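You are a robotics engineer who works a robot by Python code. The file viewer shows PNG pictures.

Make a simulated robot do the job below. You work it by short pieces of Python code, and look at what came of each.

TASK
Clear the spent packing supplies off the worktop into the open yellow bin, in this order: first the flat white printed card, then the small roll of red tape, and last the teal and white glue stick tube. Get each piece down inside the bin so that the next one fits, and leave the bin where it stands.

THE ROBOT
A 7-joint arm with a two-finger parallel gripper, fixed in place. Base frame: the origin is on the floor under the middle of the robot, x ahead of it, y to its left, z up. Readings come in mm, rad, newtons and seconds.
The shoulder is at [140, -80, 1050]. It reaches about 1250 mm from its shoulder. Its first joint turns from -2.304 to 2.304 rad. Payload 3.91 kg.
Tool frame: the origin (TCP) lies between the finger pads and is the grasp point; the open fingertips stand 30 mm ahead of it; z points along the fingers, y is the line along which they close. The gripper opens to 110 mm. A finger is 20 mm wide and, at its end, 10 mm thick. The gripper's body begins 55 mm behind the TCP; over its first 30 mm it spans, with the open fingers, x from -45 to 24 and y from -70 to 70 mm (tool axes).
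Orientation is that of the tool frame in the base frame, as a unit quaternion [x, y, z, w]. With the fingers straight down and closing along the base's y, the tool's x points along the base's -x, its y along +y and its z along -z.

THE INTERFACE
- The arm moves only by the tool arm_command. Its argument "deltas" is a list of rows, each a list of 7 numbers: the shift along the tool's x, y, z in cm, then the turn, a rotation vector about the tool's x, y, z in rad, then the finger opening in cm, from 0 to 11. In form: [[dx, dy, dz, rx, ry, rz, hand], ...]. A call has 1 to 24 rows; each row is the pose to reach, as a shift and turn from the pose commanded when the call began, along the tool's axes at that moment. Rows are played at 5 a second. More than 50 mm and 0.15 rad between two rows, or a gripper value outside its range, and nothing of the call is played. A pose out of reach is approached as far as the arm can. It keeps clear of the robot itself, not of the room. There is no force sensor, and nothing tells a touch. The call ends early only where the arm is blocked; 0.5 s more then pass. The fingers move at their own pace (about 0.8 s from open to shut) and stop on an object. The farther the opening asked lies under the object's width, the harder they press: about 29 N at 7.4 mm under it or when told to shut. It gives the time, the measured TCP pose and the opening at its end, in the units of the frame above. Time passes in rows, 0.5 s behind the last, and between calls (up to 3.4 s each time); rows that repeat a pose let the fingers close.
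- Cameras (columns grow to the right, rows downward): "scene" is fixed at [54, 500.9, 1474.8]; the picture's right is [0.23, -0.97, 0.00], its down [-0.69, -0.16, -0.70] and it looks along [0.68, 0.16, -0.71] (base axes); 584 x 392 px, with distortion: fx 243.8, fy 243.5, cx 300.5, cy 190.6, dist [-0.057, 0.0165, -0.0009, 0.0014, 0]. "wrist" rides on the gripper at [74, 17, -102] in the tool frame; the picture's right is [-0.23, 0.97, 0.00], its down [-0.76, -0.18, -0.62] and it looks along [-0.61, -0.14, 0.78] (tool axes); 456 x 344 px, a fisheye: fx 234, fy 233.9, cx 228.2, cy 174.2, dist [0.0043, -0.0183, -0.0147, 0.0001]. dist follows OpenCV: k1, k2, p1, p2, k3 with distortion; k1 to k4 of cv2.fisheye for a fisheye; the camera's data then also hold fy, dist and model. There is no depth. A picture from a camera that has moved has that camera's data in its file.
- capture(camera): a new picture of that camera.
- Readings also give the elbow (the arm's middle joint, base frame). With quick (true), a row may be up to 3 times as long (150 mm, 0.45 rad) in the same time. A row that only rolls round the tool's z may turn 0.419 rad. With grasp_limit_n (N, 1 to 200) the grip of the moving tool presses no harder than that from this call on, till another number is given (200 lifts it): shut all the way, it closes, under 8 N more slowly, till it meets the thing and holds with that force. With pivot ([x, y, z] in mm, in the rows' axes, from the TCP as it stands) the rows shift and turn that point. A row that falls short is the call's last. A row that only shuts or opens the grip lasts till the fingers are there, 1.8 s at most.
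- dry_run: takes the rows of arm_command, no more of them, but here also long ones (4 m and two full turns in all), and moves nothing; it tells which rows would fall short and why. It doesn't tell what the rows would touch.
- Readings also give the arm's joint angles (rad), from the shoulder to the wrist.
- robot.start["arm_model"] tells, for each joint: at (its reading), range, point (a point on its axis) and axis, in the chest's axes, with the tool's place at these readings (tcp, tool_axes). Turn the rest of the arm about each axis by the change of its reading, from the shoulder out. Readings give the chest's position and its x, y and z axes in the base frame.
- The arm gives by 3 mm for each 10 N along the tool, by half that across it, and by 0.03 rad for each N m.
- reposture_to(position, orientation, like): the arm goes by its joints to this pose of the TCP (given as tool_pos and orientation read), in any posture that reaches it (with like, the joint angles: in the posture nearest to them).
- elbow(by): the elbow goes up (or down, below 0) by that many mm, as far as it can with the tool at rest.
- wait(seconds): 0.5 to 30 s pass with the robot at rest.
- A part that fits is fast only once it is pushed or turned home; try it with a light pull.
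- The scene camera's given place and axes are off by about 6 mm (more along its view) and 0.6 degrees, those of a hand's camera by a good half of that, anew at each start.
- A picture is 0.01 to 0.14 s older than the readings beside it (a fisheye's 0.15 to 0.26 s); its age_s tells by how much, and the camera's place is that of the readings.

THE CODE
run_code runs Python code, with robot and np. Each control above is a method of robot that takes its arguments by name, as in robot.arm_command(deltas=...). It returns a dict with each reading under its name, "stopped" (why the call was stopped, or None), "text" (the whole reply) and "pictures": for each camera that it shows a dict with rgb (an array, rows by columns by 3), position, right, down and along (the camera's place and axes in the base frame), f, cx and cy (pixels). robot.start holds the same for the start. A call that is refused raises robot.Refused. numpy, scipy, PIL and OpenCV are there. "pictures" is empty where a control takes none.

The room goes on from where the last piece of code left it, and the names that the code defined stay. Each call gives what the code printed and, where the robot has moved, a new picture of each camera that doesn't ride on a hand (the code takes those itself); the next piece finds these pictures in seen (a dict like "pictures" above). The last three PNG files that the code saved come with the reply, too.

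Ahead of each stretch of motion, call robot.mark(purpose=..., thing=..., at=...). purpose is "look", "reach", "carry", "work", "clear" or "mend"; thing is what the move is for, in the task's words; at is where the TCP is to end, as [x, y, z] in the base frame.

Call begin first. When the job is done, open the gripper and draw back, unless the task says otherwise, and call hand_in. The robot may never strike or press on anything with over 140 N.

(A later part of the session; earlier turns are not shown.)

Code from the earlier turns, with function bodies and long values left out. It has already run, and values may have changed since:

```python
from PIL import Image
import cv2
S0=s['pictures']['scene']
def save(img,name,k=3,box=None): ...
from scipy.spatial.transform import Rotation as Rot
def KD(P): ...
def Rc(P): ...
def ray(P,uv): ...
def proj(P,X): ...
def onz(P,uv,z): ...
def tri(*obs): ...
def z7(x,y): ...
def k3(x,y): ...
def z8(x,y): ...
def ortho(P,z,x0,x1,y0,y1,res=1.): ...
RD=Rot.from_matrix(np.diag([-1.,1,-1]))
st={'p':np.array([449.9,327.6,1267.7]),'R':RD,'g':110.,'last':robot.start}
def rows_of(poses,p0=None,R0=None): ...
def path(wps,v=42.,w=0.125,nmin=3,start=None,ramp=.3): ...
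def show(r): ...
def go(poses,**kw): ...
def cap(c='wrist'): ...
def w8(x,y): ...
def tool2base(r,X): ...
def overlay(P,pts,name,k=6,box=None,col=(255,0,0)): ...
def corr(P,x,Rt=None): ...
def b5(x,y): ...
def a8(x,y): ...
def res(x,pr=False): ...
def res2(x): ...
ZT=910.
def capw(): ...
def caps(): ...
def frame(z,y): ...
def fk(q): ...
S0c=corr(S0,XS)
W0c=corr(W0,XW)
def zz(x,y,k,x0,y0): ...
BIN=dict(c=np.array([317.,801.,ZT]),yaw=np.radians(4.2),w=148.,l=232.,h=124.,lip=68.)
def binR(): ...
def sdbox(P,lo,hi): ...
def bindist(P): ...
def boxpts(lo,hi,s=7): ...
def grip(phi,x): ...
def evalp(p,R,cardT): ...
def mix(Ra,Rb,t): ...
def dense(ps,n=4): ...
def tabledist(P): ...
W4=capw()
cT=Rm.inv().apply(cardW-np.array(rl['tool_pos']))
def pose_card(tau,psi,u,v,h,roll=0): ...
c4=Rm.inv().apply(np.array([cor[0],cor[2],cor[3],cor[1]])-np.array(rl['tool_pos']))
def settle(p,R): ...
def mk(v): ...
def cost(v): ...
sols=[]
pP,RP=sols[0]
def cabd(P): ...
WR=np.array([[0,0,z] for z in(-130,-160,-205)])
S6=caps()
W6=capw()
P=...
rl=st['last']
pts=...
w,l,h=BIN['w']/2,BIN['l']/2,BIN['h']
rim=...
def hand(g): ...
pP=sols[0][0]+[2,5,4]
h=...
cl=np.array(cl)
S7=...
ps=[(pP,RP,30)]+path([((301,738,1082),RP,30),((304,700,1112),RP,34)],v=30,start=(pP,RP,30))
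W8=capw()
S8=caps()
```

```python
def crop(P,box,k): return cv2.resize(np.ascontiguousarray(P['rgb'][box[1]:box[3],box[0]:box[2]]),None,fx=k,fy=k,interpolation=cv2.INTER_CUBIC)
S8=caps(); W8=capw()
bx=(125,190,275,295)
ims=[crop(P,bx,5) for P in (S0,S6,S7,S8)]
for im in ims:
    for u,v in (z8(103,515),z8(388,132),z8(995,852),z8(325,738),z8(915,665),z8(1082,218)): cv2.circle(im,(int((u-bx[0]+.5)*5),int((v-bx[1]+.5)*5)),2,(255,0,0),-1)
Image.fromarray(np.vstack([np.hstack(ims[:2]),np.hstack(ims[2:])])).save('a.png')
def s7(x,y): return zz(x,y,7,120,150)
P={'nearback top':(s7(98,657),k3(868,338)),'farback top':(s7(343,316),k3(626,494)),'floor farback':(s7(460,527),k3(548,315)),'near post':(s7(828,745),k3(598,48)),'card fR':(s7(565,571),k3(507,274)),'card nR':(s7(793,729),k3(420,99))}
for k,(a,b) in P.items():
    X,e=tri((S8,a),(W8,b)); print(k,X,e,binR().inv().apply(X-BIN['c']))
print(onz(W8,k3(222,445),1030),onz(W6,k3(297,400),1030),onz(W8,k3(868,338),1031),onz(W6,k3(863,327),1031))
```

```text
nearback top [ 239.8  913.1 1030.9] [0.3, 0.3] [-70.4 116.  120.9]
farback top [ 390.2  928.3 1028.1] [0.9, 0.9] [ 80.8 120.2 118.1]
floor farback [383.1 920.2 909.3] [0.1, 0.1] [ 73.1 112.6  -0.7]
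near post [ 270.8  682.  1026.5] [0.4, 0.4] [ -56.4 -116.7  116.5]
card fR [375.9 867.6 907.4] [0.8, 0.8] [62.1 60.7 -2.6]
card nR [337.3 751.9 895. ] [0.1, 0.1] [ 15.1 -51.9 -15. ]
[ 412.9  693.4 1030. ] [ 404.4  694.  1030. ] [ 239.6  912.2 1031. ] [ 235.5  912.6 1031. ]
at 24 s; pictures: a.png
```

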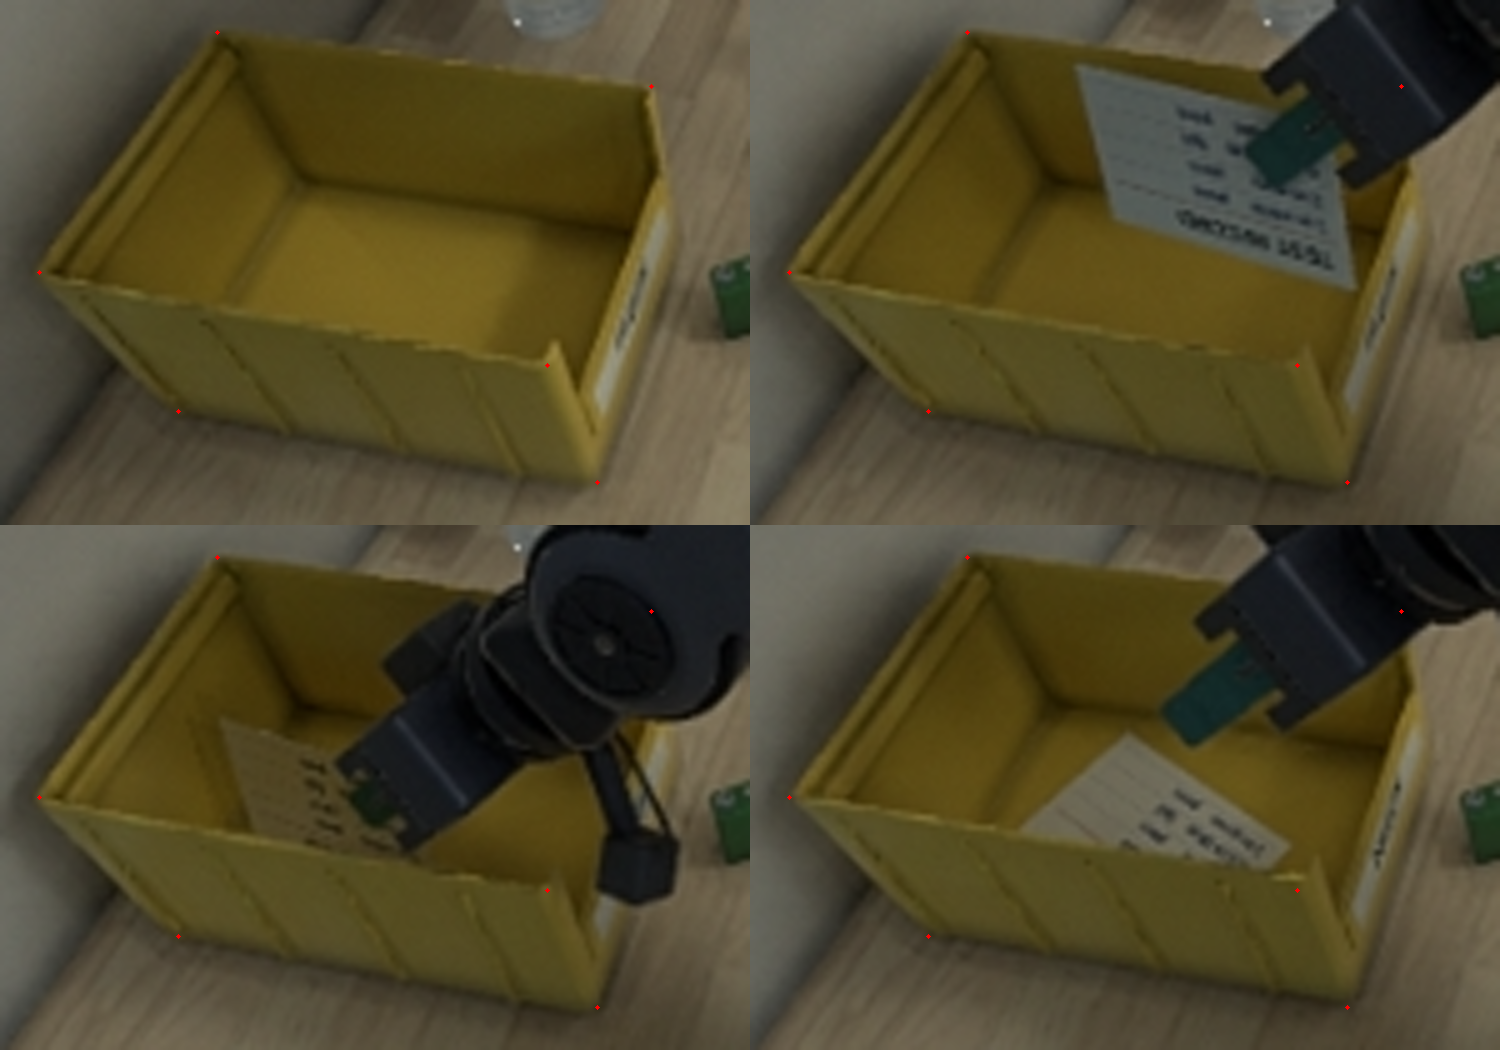

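```python
BIN.update(c=np.array([324.5,803,ZT]),yaw=np.radians(5.1),w=152.,h=123.)
w,l,h=BIN['w']/2,BIN['l']/2,BIN['h']
def rimpts(): return BIN['c']+binR().apply([[a*w,b,121] for a in(-1,1) for b in np.linspace(-l,l,12)]+[[a,l,121] for a in np.linspace(-w,w,8)]+[[a,-l,61] for a in np.linspace(-w,w,8)])
overlay(W8,rimpts(),'b.png',5,(50,0,320,180))
print('card',[binR().inv().apply(onz(W8,k3(*p),912)-BIN['c']) for p in[(507,274),(420,99),(637,215)]])
def a8b(x,y): return zz(x,y,8,170,20)
for z in (926,929,932): print(z,onz(S0c,z7(1180,261),z),onz(S0c,z7(1123,266),z),onz(S0c,z7(1233,272),z))
print('tape top',tri((S0c,z7(1180,261)),(W4,a8b(625,675))),'bottom',tri((S0c,z7(1176,290)),(W4,a8b(560,690))))
print('far wall',onz(S0c,k3(1310,695),0),onz(S0c,k3(1750,770),0))
save(W8['rgb'],'a.png',10,(396,220,456,320))
print('cab',tri((S0c,k3(262,620)),(W8,k3(1366,820))))
```

```text
card [array([55.4, 55.1,  2. ]), array([  2.9, -63. ,   2. ]), array([-13.2,  86. ,   2. ])]
926 [947.6 427.8 926. ] [933.9 460.  926. ] [943.5 397.2 926. ]
929 [942.7 428.2 929. ] [929.2 460.2 929. ] [938.7 397.8 929. ]
932 [937.8 428.6 932. ] [924.4 460.4 932. ] [933.9 398.3 932. ]
tape top (array([942.6, 428.6, 928.6]), [0.6, 0.6]) bottom (array([939.1, 427. , 911.5]), [0.0, 0.0])
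far wall [1294.  -242.7    0. ] [ 1305.4 -1231.3     0. ]
cab (array([ 169. ,  764.8, 1285.3]), [7.2, 7.2])
at 24 s; pictures: b.png, a.png
```

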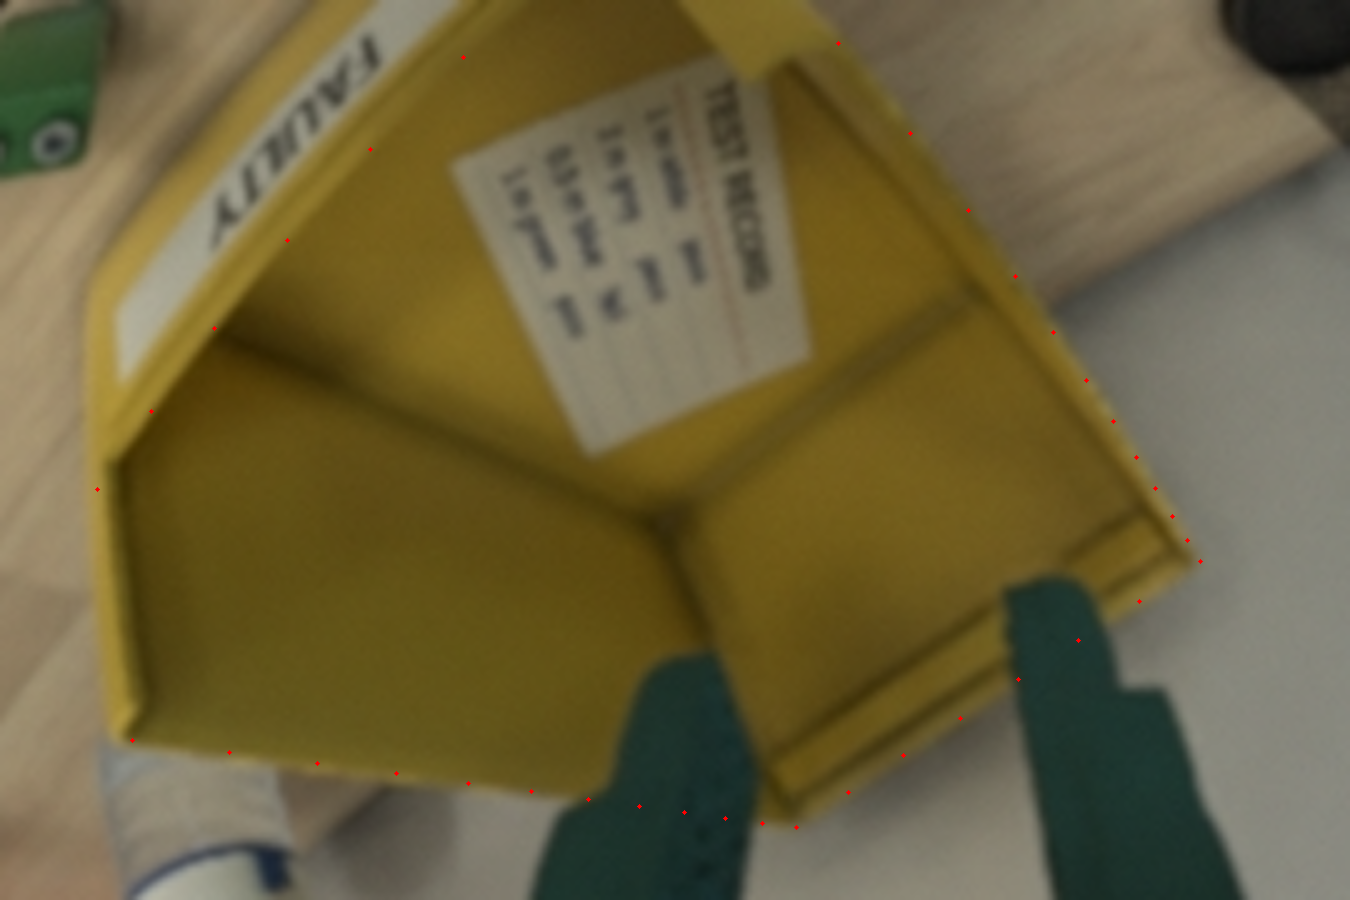

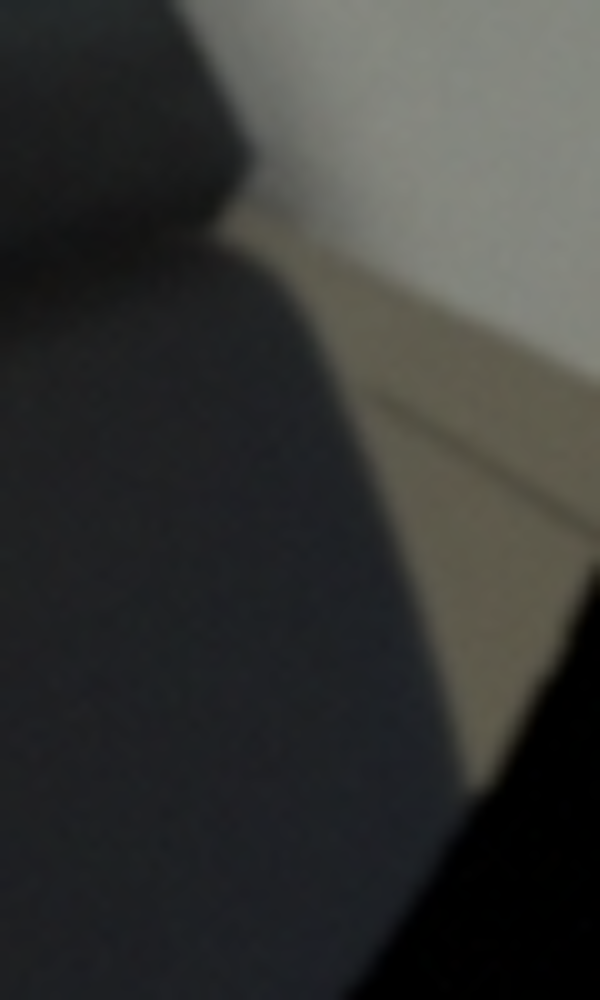

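```python
for z in (1280,1320,1360,1400):
    print(z,onz(S0c,k3(100,592),z),onz(W8,zz(420,297,10,396,220),z),onz(W6,k3(1320,722),z))
def hand(g):
    h=g/2
    return np.vstack([boxpts((-10,0+h,5),(10,h+12,30)),boxpts((-10,-h-12,5),(10,-h,30)),boxpts((-11,h,-55),(11,h+20,5)),boxpts((-11,-h-20,-55),(11,-h,5)),
      boxpts((-45,-72,-85),(26,72,-55)),boxpts((-50,-72,-125),(32,72,-85),10),boxpts((60,-3,-138),(105,42,-90),10)])
TAPE=np.array([941.5,428,ZT])
def Ry(a): return Rot.from_rotvec([0,np.radians(a),0])
def Rx(a): return Rot.from_rotvec([np.radians(a),0,0])
def Rz(a): return Rot.from_rotvec([0,0,np.radians(a)])
H=hand(76); ring=np.array([[31*np.cos(t),31*np.sin(t),z] for t in np.linspace(0,6.28,24) for z in(0,19)])
def tape_grip(al):
    R=Ry(al)*RD; zt=R.apply([0,0,1])
    low=(R.apply([[10,0,30],[-10,0,30]]))[:,2].min()
    z=2.5-low; s=(11-z)/zt[2]      # finger axis passes the roll's axis at mid height
    return np.array([-zt[0]*s,0,z]),R
for al in (8,12,16,20):
  off,Rr=tape_grip(al)
  for be in (0,8):
    best=[]
    for u in (-10,-16,-22,-27):
      for v in (-20,-10,0,10):
        T=binR()*Rx(be); c=BIN['c']+binR().apply([u,v,3+5+31*np.sin(np.radians(be))]); p=c+T.apply(off); R=T*Rr
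        best.append((round(bindist(p+R.apply(H)).min(),1),round(bindist(c+T.apply(ring)).min(),1),u,v,round((cabd(p+R.apply(WR)).min()-55))))
    print(al,be,off,sorted(best)[::-1][:3])
```

```text
1280 [ 159.5  841.7 1280. ] [ 166.5  823.5 1280. ] [ 166.7  781.2 1280. ]
1320 [ 138.3  772.1 1320. ] [ 135.   894.7 1320. ] [ 131.   857.2 1320. ]
1360 [ 117.   702.4 1360. ] [ 103.4  965.9 1360. ] [  95.3  933.1 1360. ]
1400 [  95.8  632.8 1400. ] [  71.8 1037.1 1400. ] [  59.6 1009.1 1400. ]
8 0 [ 3.2  0.  33.6] [(np.float64(17.7), np.float64(25.3), -16, 10, 18), (np.float64(17.7), np.float64(25.3), -16, 0, 23), (np.float64(17.7), np.float64(25.3), -16, -10, 29)]
8 8 [ 3.2  0.  33.6] [(np.float64(20.2), np.float64(25.3), -16, 10, 35), (np.float64(20.2), np.float64(25.3), -16, 0, 41), (np.float64(19.7), np.float64(19.3), -22, 10, 36)]
12 0 [ 4.9  0.  33.9] [(np.float64(21.3), np.float64(14.3), -27, 0, 25), (np.float64(21.3), np.float64(14.3), -27, -10, 31), (np.float64(21.3), np.float64(14.3), -27, -20, 37)]
12 8 [ 4.9  0.  33.9] [(np.float64(23.8), np.float64(14.3), -27, 10, 37), (np.float64(23.8), np.float64(14.3), -27, 0, 43), (np.float64(18.9), np.float64(19.3), -22, 10, 36)]
16 0 [ 6.6  0.  34.1] [(np.float64(16.6), np.float64(14.3), -27, 10, 21), (np.float64(16.6), np.float64(14.3), -27, 0, 27), (np.float64(16.6), np.float64(14.3), -27, -10, 33)]
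16 8 [ 6.6  0.  34.1] [(np.float64(15.4), np.float64(14.3), -27, 10, 38), (np.float64(15.4), np.float64(14.3), -27, 0, 44), (np.float64(13.9), np.float64(14.3), -27, -10, 50)]
20 0 [ 8.4  0.  34.1] [(np.float64(7.7), np.float64(14.3), -27, 10, 24), (np.float64(7.7), np.float64(14.3), -27, 0, 30), (np.float64(7.7), np.float64(14.3), -27, -10, 35)]
20 8 [ 8.4  0.  34.1] [(np.float64(5.3), np.float64(14.3), -27, 10, 41), (np.float64(5.3), np.float64(14.3), -27, 0, 46), (np.float64(5.3), np.float64(14.3), -27, -10, 52)]
at 24 s; pictures: none, as the robot has not moved
```

```python
def cabd(P): return sdbox(P,(140,700,1298),(760,1000,2000))
OBS={'bottle':(550,836,36,1135),'glass':(643,714,45,1015),'stamp':(525,630,35,990),'battery':(365,642,20,960),'glue':(737,664,14,1012),'spray':(910,835,55,1170),'box':(745,840,100,975),'sponge':(910,690,60,945)}
def obsd(P,skip=()):
    o={}
    for k,(x,y,r_,zt) in OBS.items():
        if k in skip: continue
        a=np.hypot(P[:,0]-x,P[:,1]-y)-r_; b=P[:,2]-zt; o[k]=(np.hypot(np.maximum(a,0),np.maximum(b,0))+np.minimum(np.maximum(a,b),0)).min()
    k=min(o,key=o.get); return k,round(o[k])
def check(ps,held=None,skip=()):
    out=[]
    for p,R,g in dense(ps,2):
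        h=p+R.apply(hand(g)); a=h if held is None else np.vstack([h,p+R.apply(held)])
        out.append((bindist(h).min(),bindist(a).min(),tabledist(h).min(),min(cabd(p+R.apply(WR)).min()-55,cabd(h).min()),obsd(a,skip)))
    print('n',len(ps),'bin/hand, bin/all, table, cabinet',np.array([o[:4] for o in out]).min(0),'other',min([o[4] for o in out],key=lambda t:t[1]),'|',robot.dry_run(deltas=rows_of(ps[:24]))['text'])
offT,RrT=tape_grip(10.5); YT=Rz(8); Rt=YT*RrT; pT=TAPE+YT.apply(offT); hov=pT+[-4,0,62]
ps=path([((365,635,1140),mix(RP,Rt,.13),45),((700,480,1110),mix(RP,Rt,.7),80),((905,432,1040),Rt,88),(hov,Rt,88)],v=46,w=.135)
check(ps); print(pT)
robot.mark(purpose='reach',thing='small roll of red tape',at=pT.round().tolist())
r=go(ps); W9=capw(); save(W9['rgb'],'w9.png',3)
```

```text
n 19 bin/hand, bin/all, table, cabinet [64.6 64.6 64.5 56.4] other ('stamp', 112) | every row is in reach
[945.7 428.6 943.8]
t 28.1 pos [ 943.7  428.3 1006.6] err [ 2.  -0.3  0.8] rot err mrad [0.6 3.5 1. ] open 87.7 stopped None q [-0.459, 1.052, 0.246, 0.771, -0.133, 1.501, 0.482] elbow [573.7, 147.7, 1280.7]
at 28 s; pictures: scene, w9.png
```

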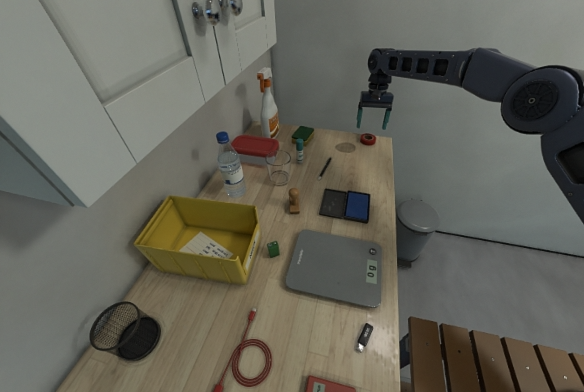

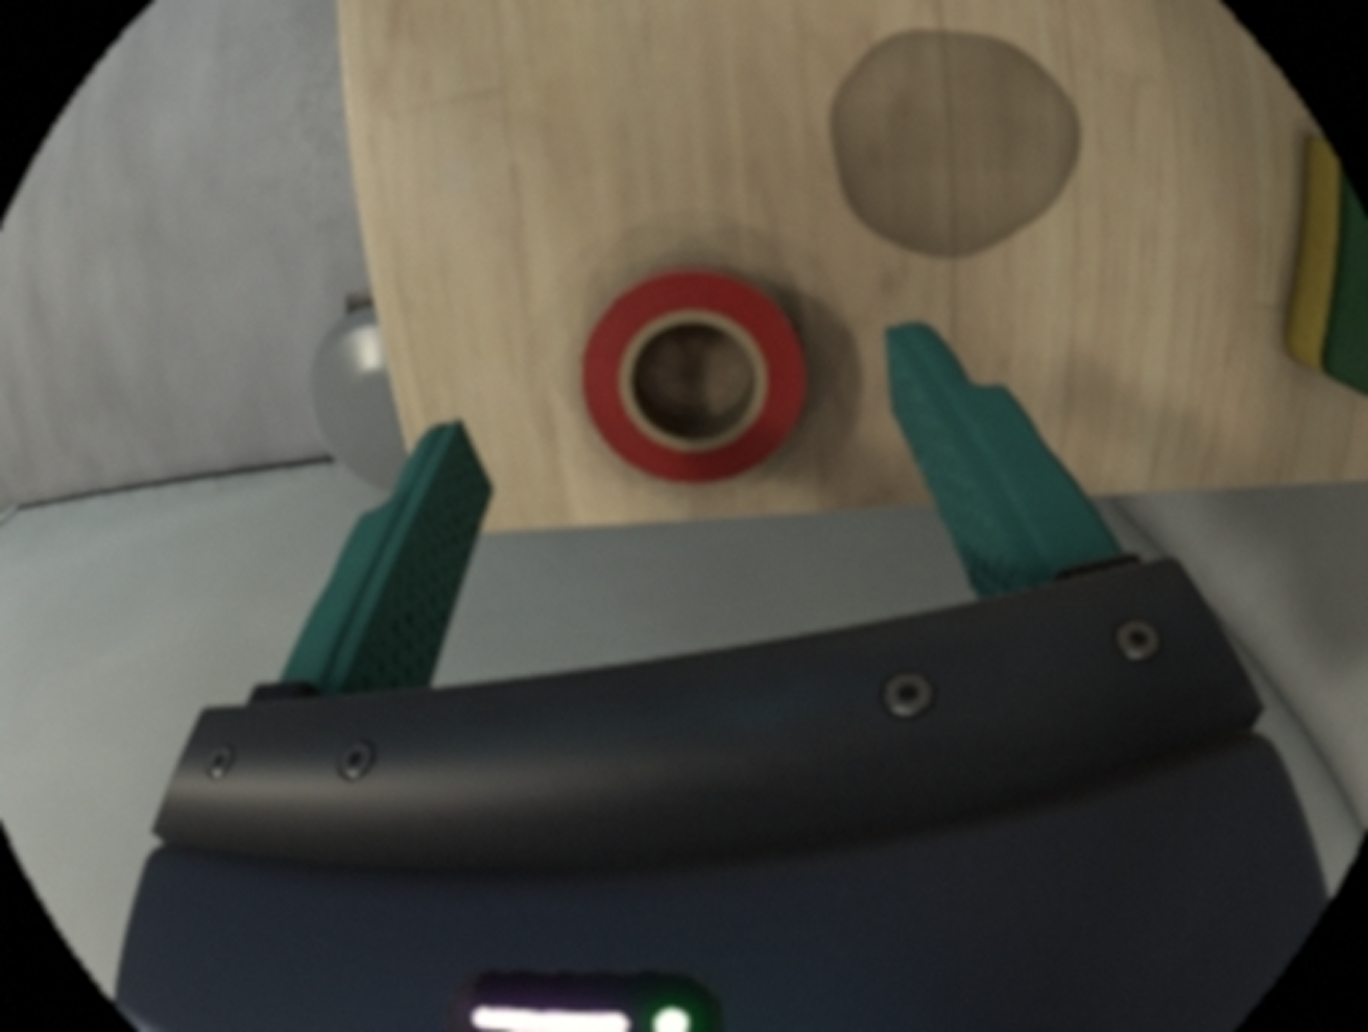

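```python
W9=capw()
X,e=tri((W9,k3(694,380)),(S0c,z7(1180,261))); print(X,e)
pts=[onz(W9,k3(*p),929) for p in[(584,378),(806,374),(694,482),(620,380),(768,380),(694,310),(694,451)]]; print(np.array(pts))
TAPE[:2]=np.mean(pts[3:],0)[:2]; print(TAPE)
pT=TAPE+YT.apply(offT)+[-1,0,0.7]
assert np.linalg.norm(pT-[945.7,428.6,943.8])<10
ps=path([(pT,Rt,84)],v=22)+[(pT,Rt,50)]
r=go(ps); W10=capw(); save(W10['rgb'],'w10.png',3)
```

```text
[945.1 428.6 927.5] [0.6, 0.6]
[[941.5 398.7 929. ]
 [944.9 460.2 929. ]
 [975.7 426.6 929. ]
 [943.  408.7 929. ]
 [946.  449.6 929. ]
 [925.  430.9 929. ]
 [965.9 427.4 929. ]]
[945.  429.1 910. ]
t 30.1 pos [948.6 429.1 943.3] err [ 0.5 -0.6 -1.2] rot err mrad [-1.6  3.4 -0.8] open 60.6 stopped None q [-0.459, 1.107, 0.237, 0.787, -0.134, 1.431, 0.476] elbow [589.1, 150.6, 1255.8]
at 30 s; pictures: scene, w10.png
```

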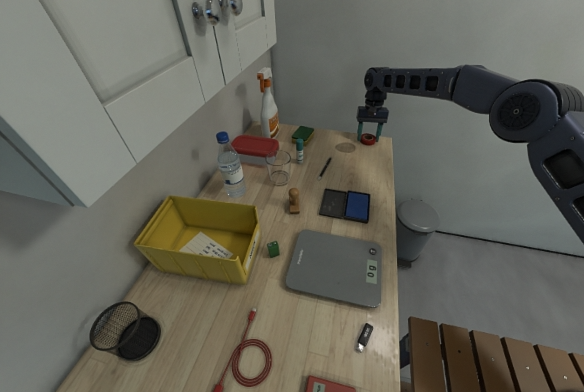

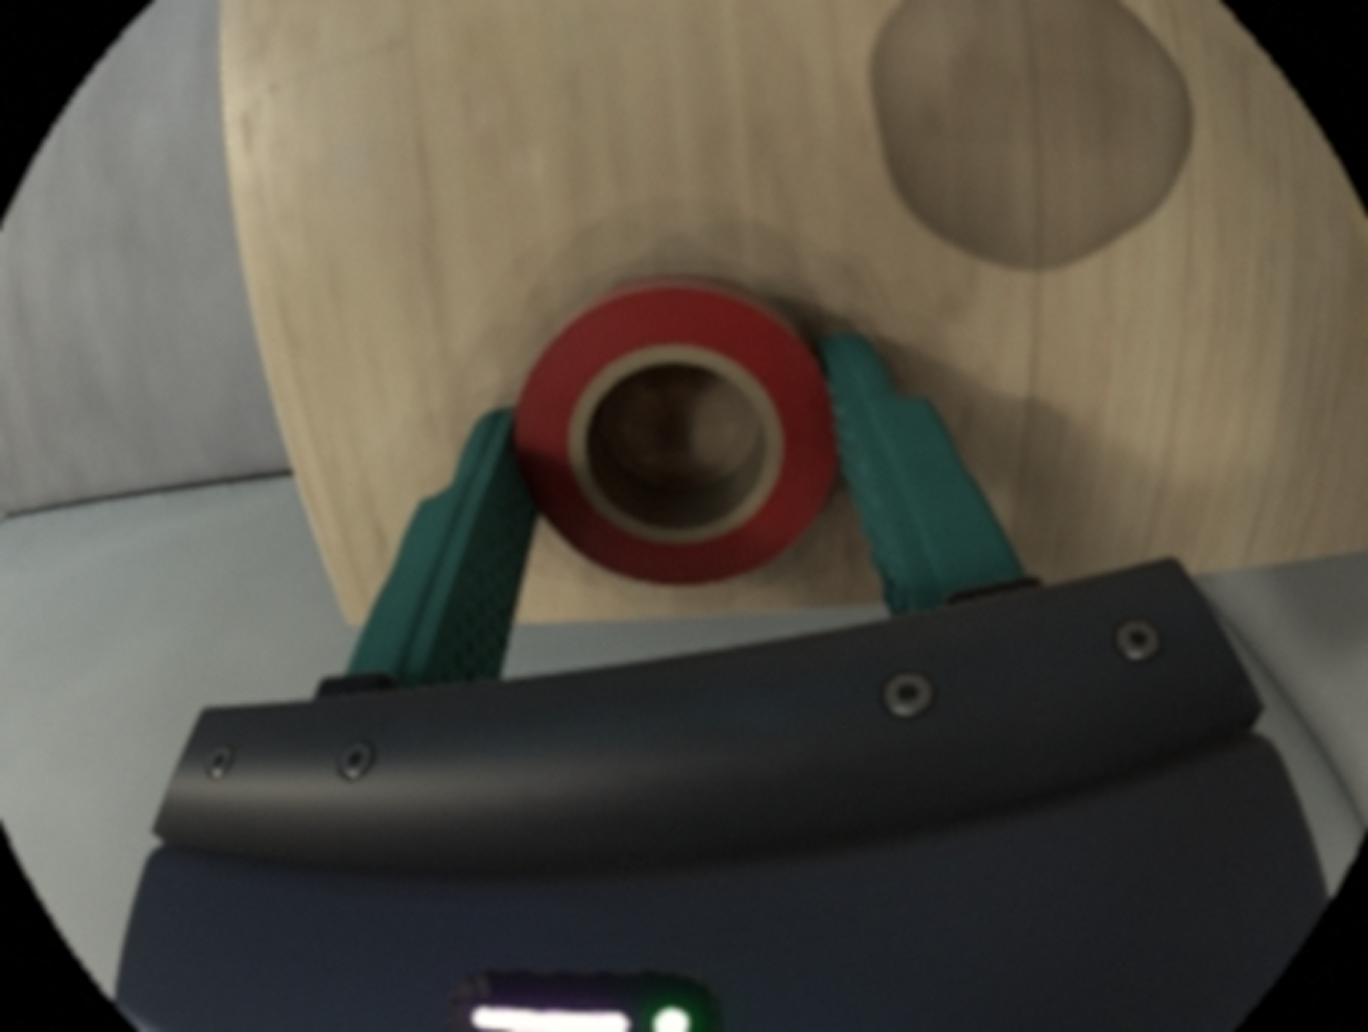

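```python
rl=st['last']; Rm=Rot.from_quat(rl['orientation']); tapeT=Rm.inv().apply(ring+TAPE-np.array(rl['tool_pos'])); offM=YT.inv().apply(np.array(rl['tool_pos'])-TAPE); print(offM)
def tape_pose(u,v,h,be):
    T=binR()*Rx(be); c=BIN['c']+binR().apply([u,v,3+h]); return c+T.apply(offM),T*RrT
pD,RDn=tape_pose(-23,6,7.5,6)
wps=[(st['p']+[-8,0,55],Rt,50),((790,440,1075),Rt,50),((450,540,1105),binR()*Rx(24)*RrT,50),(*tape_pose(-8,-135,150,27),50),(*tape_pose(-16,-45,98,18),50)]
psA=path(wps,v=44); check(psA,tapeT)
psB=path([(*tape_pose(-22,-8,45,9),50),(pD,RDn,50)],v=18,start=psA[-1])
for p,R,g in psA[-8:]+psB:
    h=p+R.apply(hand(76)); t=p+R.apply(tapeT); print(p,bindist(h).min().round(),bindist(t).min().round(),(cabd(p+R.apply(WR)).min()-55).round(),(t[:,2].min()-ZT).round(1))
```

```text
[ 3.6 -0.5 33.3]
n 22 bin/hand, bin/all, table, cabinet [34.  22.2 11.3  9.3] other ('battery', 75) | every row is in reach
[ 438.4  546.4 1104.9] 113.0 121.0 163.0 152.0
[ 403.2  570.  1103.4] 91.0 97.0 144.0 150.3
[ 371.2  597.7 1100.6] 76.0 76.0 122.0 147.2
[ 344.3  630.1 1096.1] 75.0 60.0 96.0 142.7
[ 328.9  668.4 1088. ] 58.0 32.0 66.0 134.6
[ 320.6  705.4 1069.1] 35.0 23.0 28.0 116.4
[ 317.5  732.7 1051.5] 32.0 24.0 10.0 99.8
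[ 317.1  746.3 1042.5] 30.0 25.0 10.0 91.4
[ 315.9  751.1 1038.1] 30.0 24.0 12.0 87.4
[ 313.6  760.1 1028.9] 32.0 23.0 19.0 78.9
[ 310.9  771.1 1016. ] 27.0 21.0 30.0 66.9
[ 308.7  780.9 1002.2] 27.0 20.0 43.0 54.0
[307.1 789.4 987.5] 29.0 19.0 56.0 40.0
[305.9 796.6 972.1] 27.0 18.0 71.0 25.2
[305.2 801.2 959.8] 25.0 18.0 83.0 13.3
[305.  803.2 953.6] 21.0 18.0 89.0 7.2
at 30 s; pictures: scene
```

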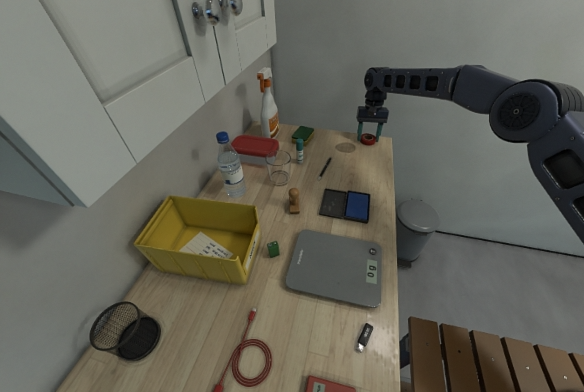

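```python
wps=[(st['p']+[-8,0,55],Rt,50),((790,440,1075),Rt,50),((440,530,1105),binR()*Rx(28)*RrT,50),(*tape_pose(-6,-150,150,34),50),(*tape_pose(-13,-40,98,28),50)]
psA=path(wps,v=45); check(psA,tapeT)
robot.mark(purpose='carry',thing='small roll of red tape',at=pD.round().tolist())
r=go(psA); W11=capw(); overlay(W11,rimpts(),'w11.png',3); S11=caps(); save(S11['rgb'],'s11.png',5,(100,100,340,300))
psB=path([(*tape_pose(-21,-8,50,13),50),(pD,RDn,50)],v=18,w=.07); check(psB,tapeT)
```

```text
n 22 bin/hand, bin/all, table, cabinet [29.6 21.2 11.4 36.5] other ('battery', 69) | every row is in reach
t 35.0 pos [ 319.7  745.5 1040. ] err [-0.4 -0.8 -0.1] rot err mrad [ 2.4 -1.5 -4.9] open 50.1 stopped None q [-1.004, 0.62, 0.386, 1.609, 0.236, 0.571, 0.974] elbow [312.2, 222.0, 1464.6]
n 9 bin/hand, bin/all, table, cabinet [20.8 18.1  8.5 30.2] other ('battery', 77) | every row is in reach
at 35 s; pictures: scene, w11.png, s11.png
```

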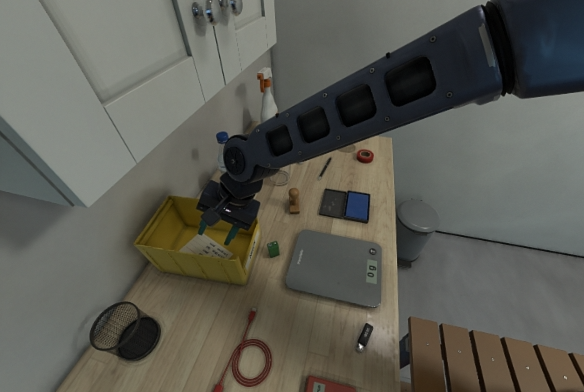

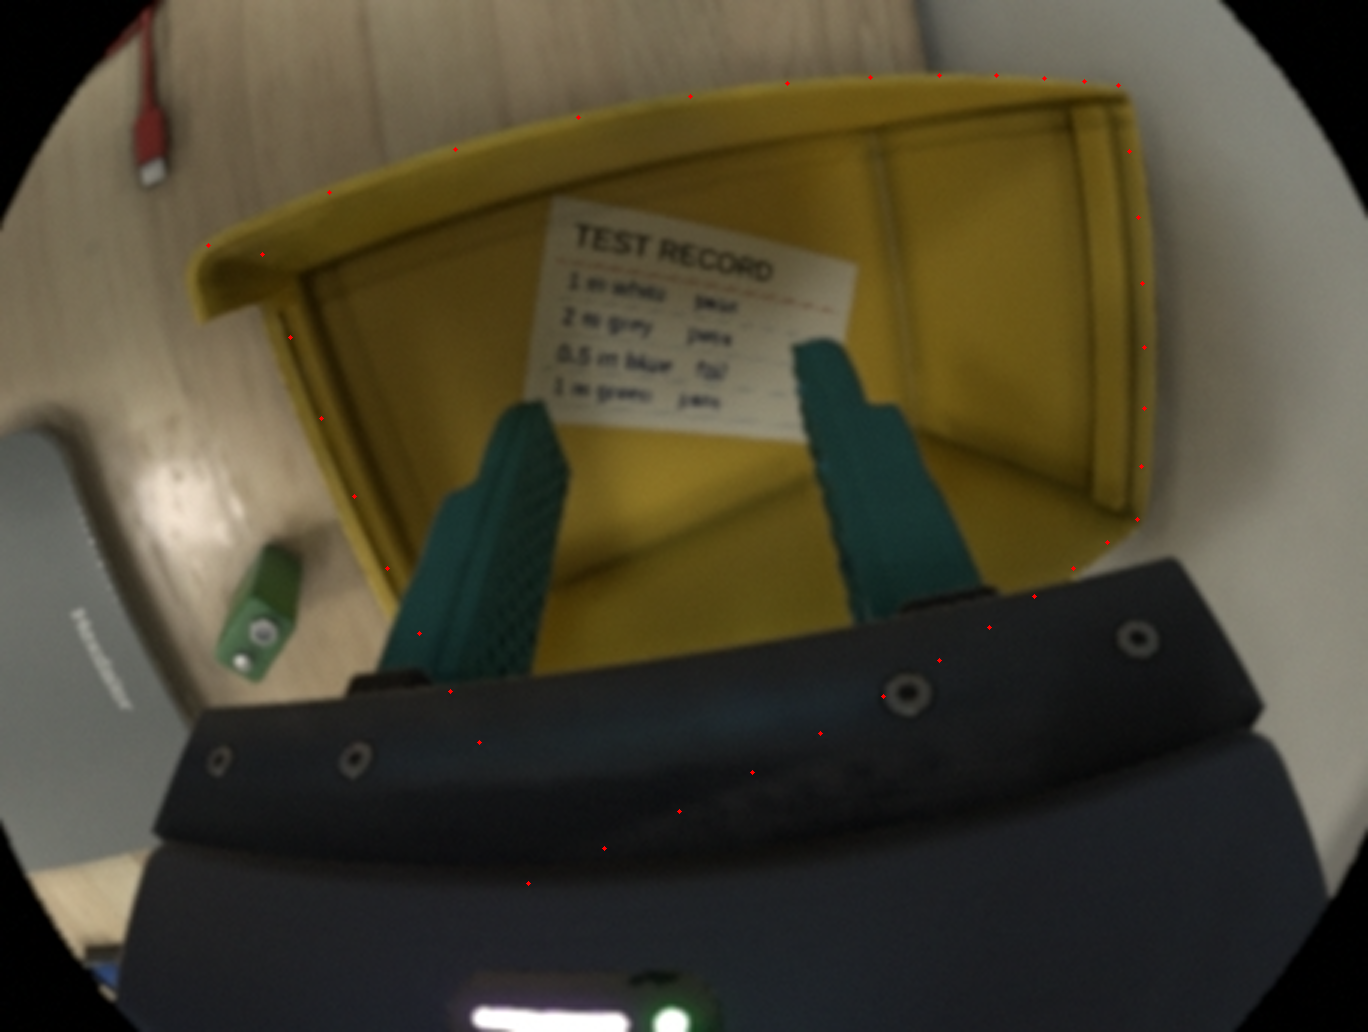

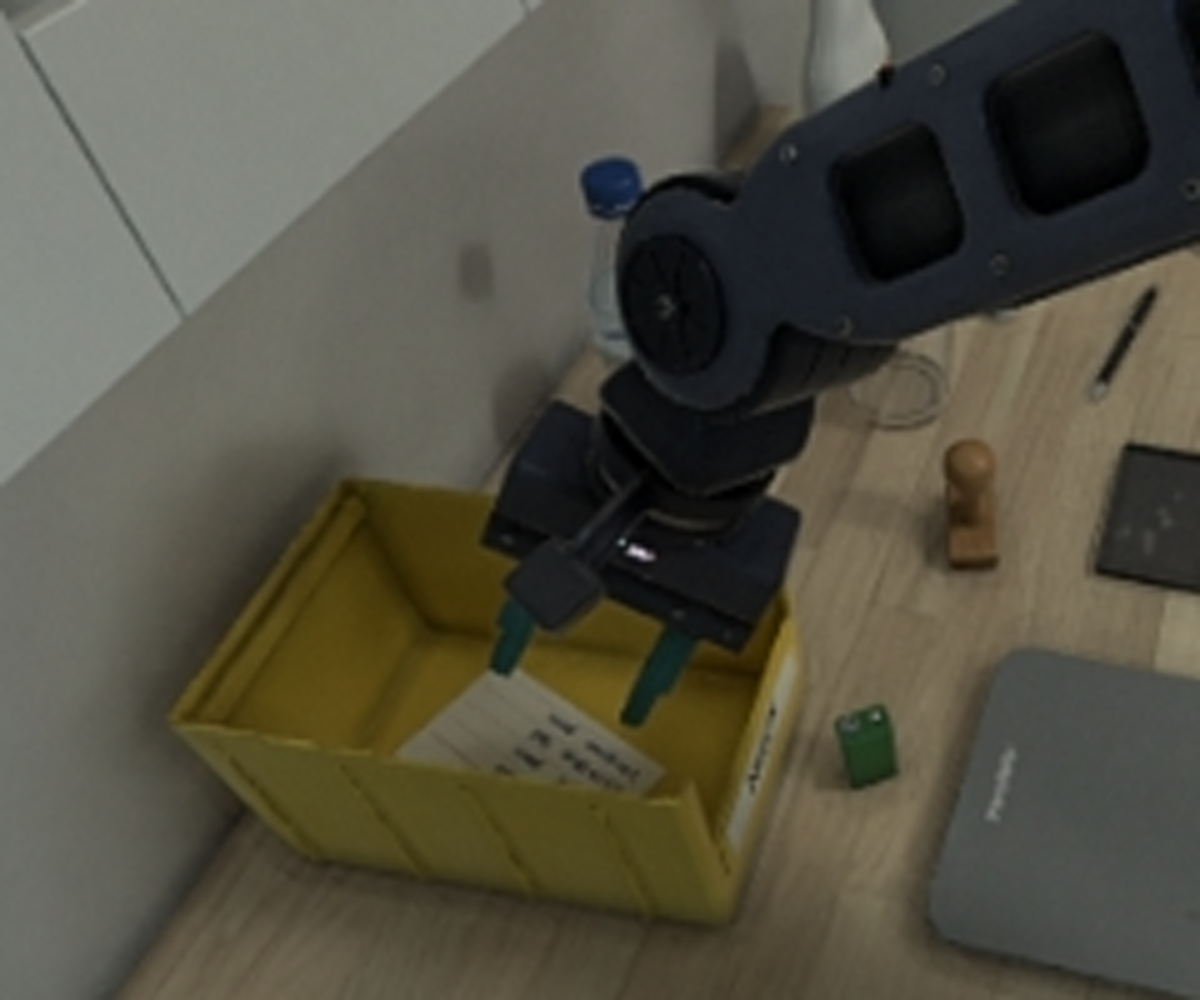

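```python
print(set(r_[6] for r_ in rows_of(psA)))
S11=caps(); save(S11['rgb'],'a.png',12,(325,120,405,180))
pts=list(tool2base(rl,[[x,y,z] for x in(-10,10) for y in(-31,31) for z in(30,20,10,0)]))
cen=[onz(W10,k3(*p),929) for p in[(570,440),(784,440),(676,345),(678,542)]]; print(np.array(cen),np.mean(cen,0))
c=np.mean(cen,0); print('roll in tool frame: top',Rm.inv().apply(c-rl['tool_pos']),'bottom',Rm.inv().apply(c-[0,0,19]-rl['tool_pos']))
overlay(W10,pts,'b.png',8,(140,80,320,220))
for p,R,g in psA[:8]: print(p)
```

```text
{5.0}
[[941.  409.1 929. ]
 [944.  450.  929. ]
 [924.1 431.2 929. ]
 [964.9 427.8 929. ]] [943.5 429.5 929. ]
roll in tool frame: top [ 2.3  1.2 15. ] bottom [-1.3  1.2 33.6]
[947.4 429.7 961. ]
[942.  429.7 993.4]
[ 917.1  430.7 1027. ]
[ 879.9  432.9 1047.9]
[ 839.9  435.8 1062.9]
[ 798.6  439.2 1073.4]
[ 756.6  443.8 1080.2]
[ 714.6  449.9 1085.9]
at 35 s; pictures: a.png, b.png
```

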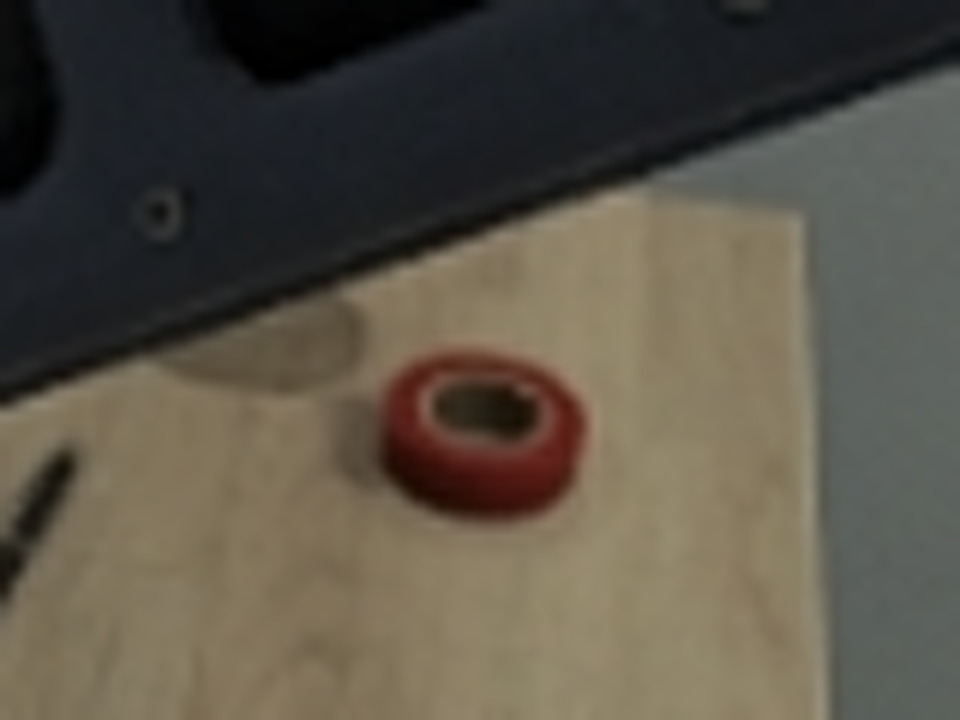

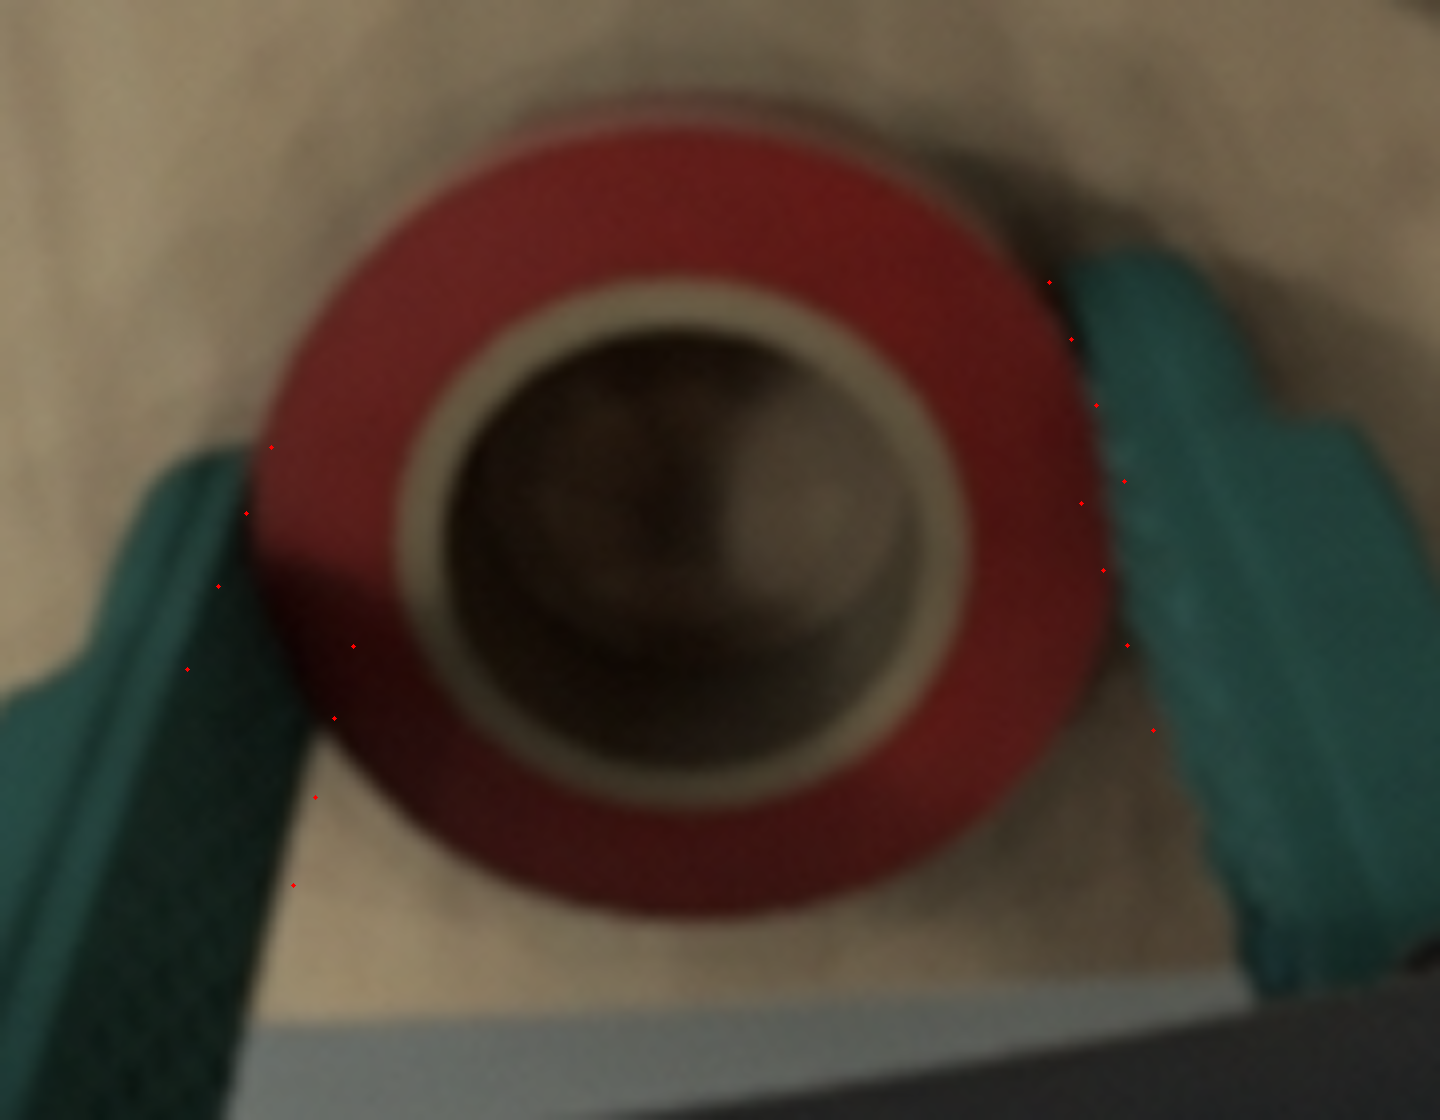

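```python
TAPE=onz(S11,zz(485,408,12,325,120),928.5); TAPE[2]=ZT; print(TAPE)
offW=offT+[0,-22,0]; pT=TAPE+YT.apply(offW); hov=pT+[0,0,55]+YT.apply([6,0,0])
ps=path([(*tape_pose(-6,-150,150,34),50),((440,530,1105),binR()*Rx(28)*RrT,46),((760,420,1060),Rt,36),(hov,Rt,36)],v=46); check(ps)
robot.mark(purpose='mend',thing='small roll of red tape',at=pT.round().tolist())
r=go(ps); W12=capw(); save(W12['rgb'],'w12.png',3)
```

```text
[825.9 435.1 910. ]
n 18 bin/hand, bin/all, table, cabinet [35.3 35.3 57.5 39. ] other ('battery', 69) | every row is in reach
t 39.2 pos [840.1 414.4 998.1] err [ 1.  -0.3 -0.7] rot err mrad [ 0.6  1.6 -0.9] open 36.8 stopped None q [-0.452, 0.833, 0.258, 1.222, -0.103, 1.269, 0.546] elbow [520.1, 115.6, 1383.5]
at 39 s; pictures: scene, w12.png
```

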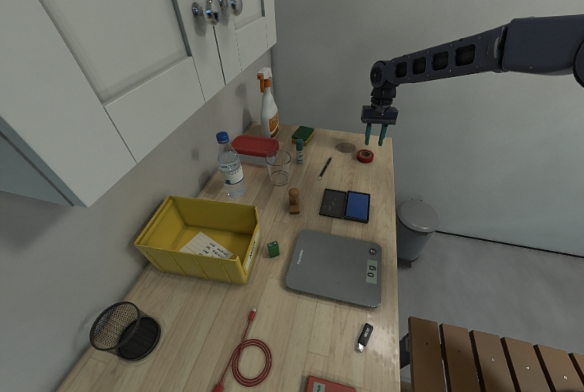

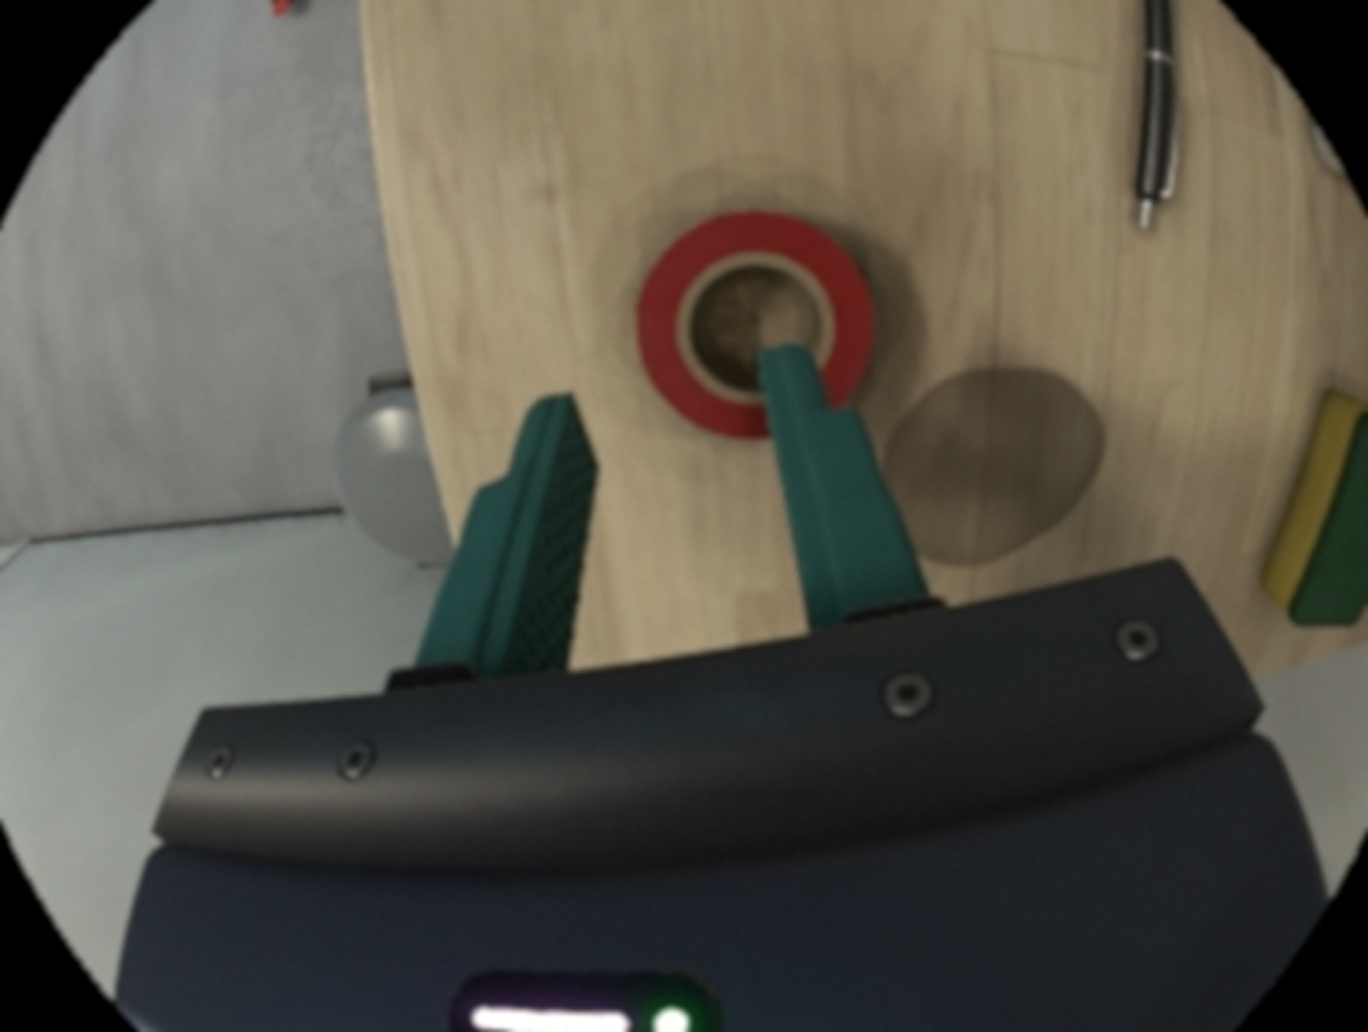

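```python
W12=capw()
pts=np.array([onz(W12,k3(*p),928.5) for p in[(638,322),(875,324),(756,210),(754,438),(677,325),(835,324),(756,252)]]); print(pts)
def circ(P):
    A=np.c_[2*P[:,:2],np.ones(len(P))]; s=np.linalg.lstsq(A,(P[:,:2]**2).sum(1),rcond=None)[0]; return s[:2],np.sqrt(s[2]+s[:2]@s[:2])
print(circ(pts[:4]),circ(pts[4:]))
TAPE[:2]=(circ(pts[:4])[0]+circ(pts[4:])[0])/2+[-.8,.3]
offW=offT+[0,-23,0]; pT=TAPE+YT.apply(offW)+[-.6,.3,.3]; zt=Rt.apply([0,0,1]); print(TAPE,pT)
ps=path([(pT-26*zt+[-1.5,0,0],Rt,36),(pT-10*zt+[-.5,0,0],Rt,36)],v=18)
r=go(ps); W13=capw(); save(W13['rgb'],'w13.png',6,(130,60,330,230))
```

```text
[[822.7 403.  928.5]
 [827.1 465.5 928.5]
 [795.6 435.7 928.5]
 [857.9 431.5 928.5]
 [824.4 413.1 928.5]
 [826.7 454.6 928.5]
 [806.5 434.9 928.5]]
(array([826.8, 434.1]), np.float64(31.28863821309017)) (array([827.4, 433.8]), np.float64(20.866854146366858))
[826.3 434.2 910. ] [833.1 412.3 944.1]
t 40.5 pos [834.8 411.2 954.3] err [ 0.4 -1.4  0.3] rot err mrad [ 0.7 -0.4 -0.9] open 36.8 stopped None q [-0.443, 0.859, 0.271, 1.272, -0.122, 1.194, 0.555] elbow [528.8, 122.9, 1371.6]
at 41 s; pictures: scene, w13.png
```

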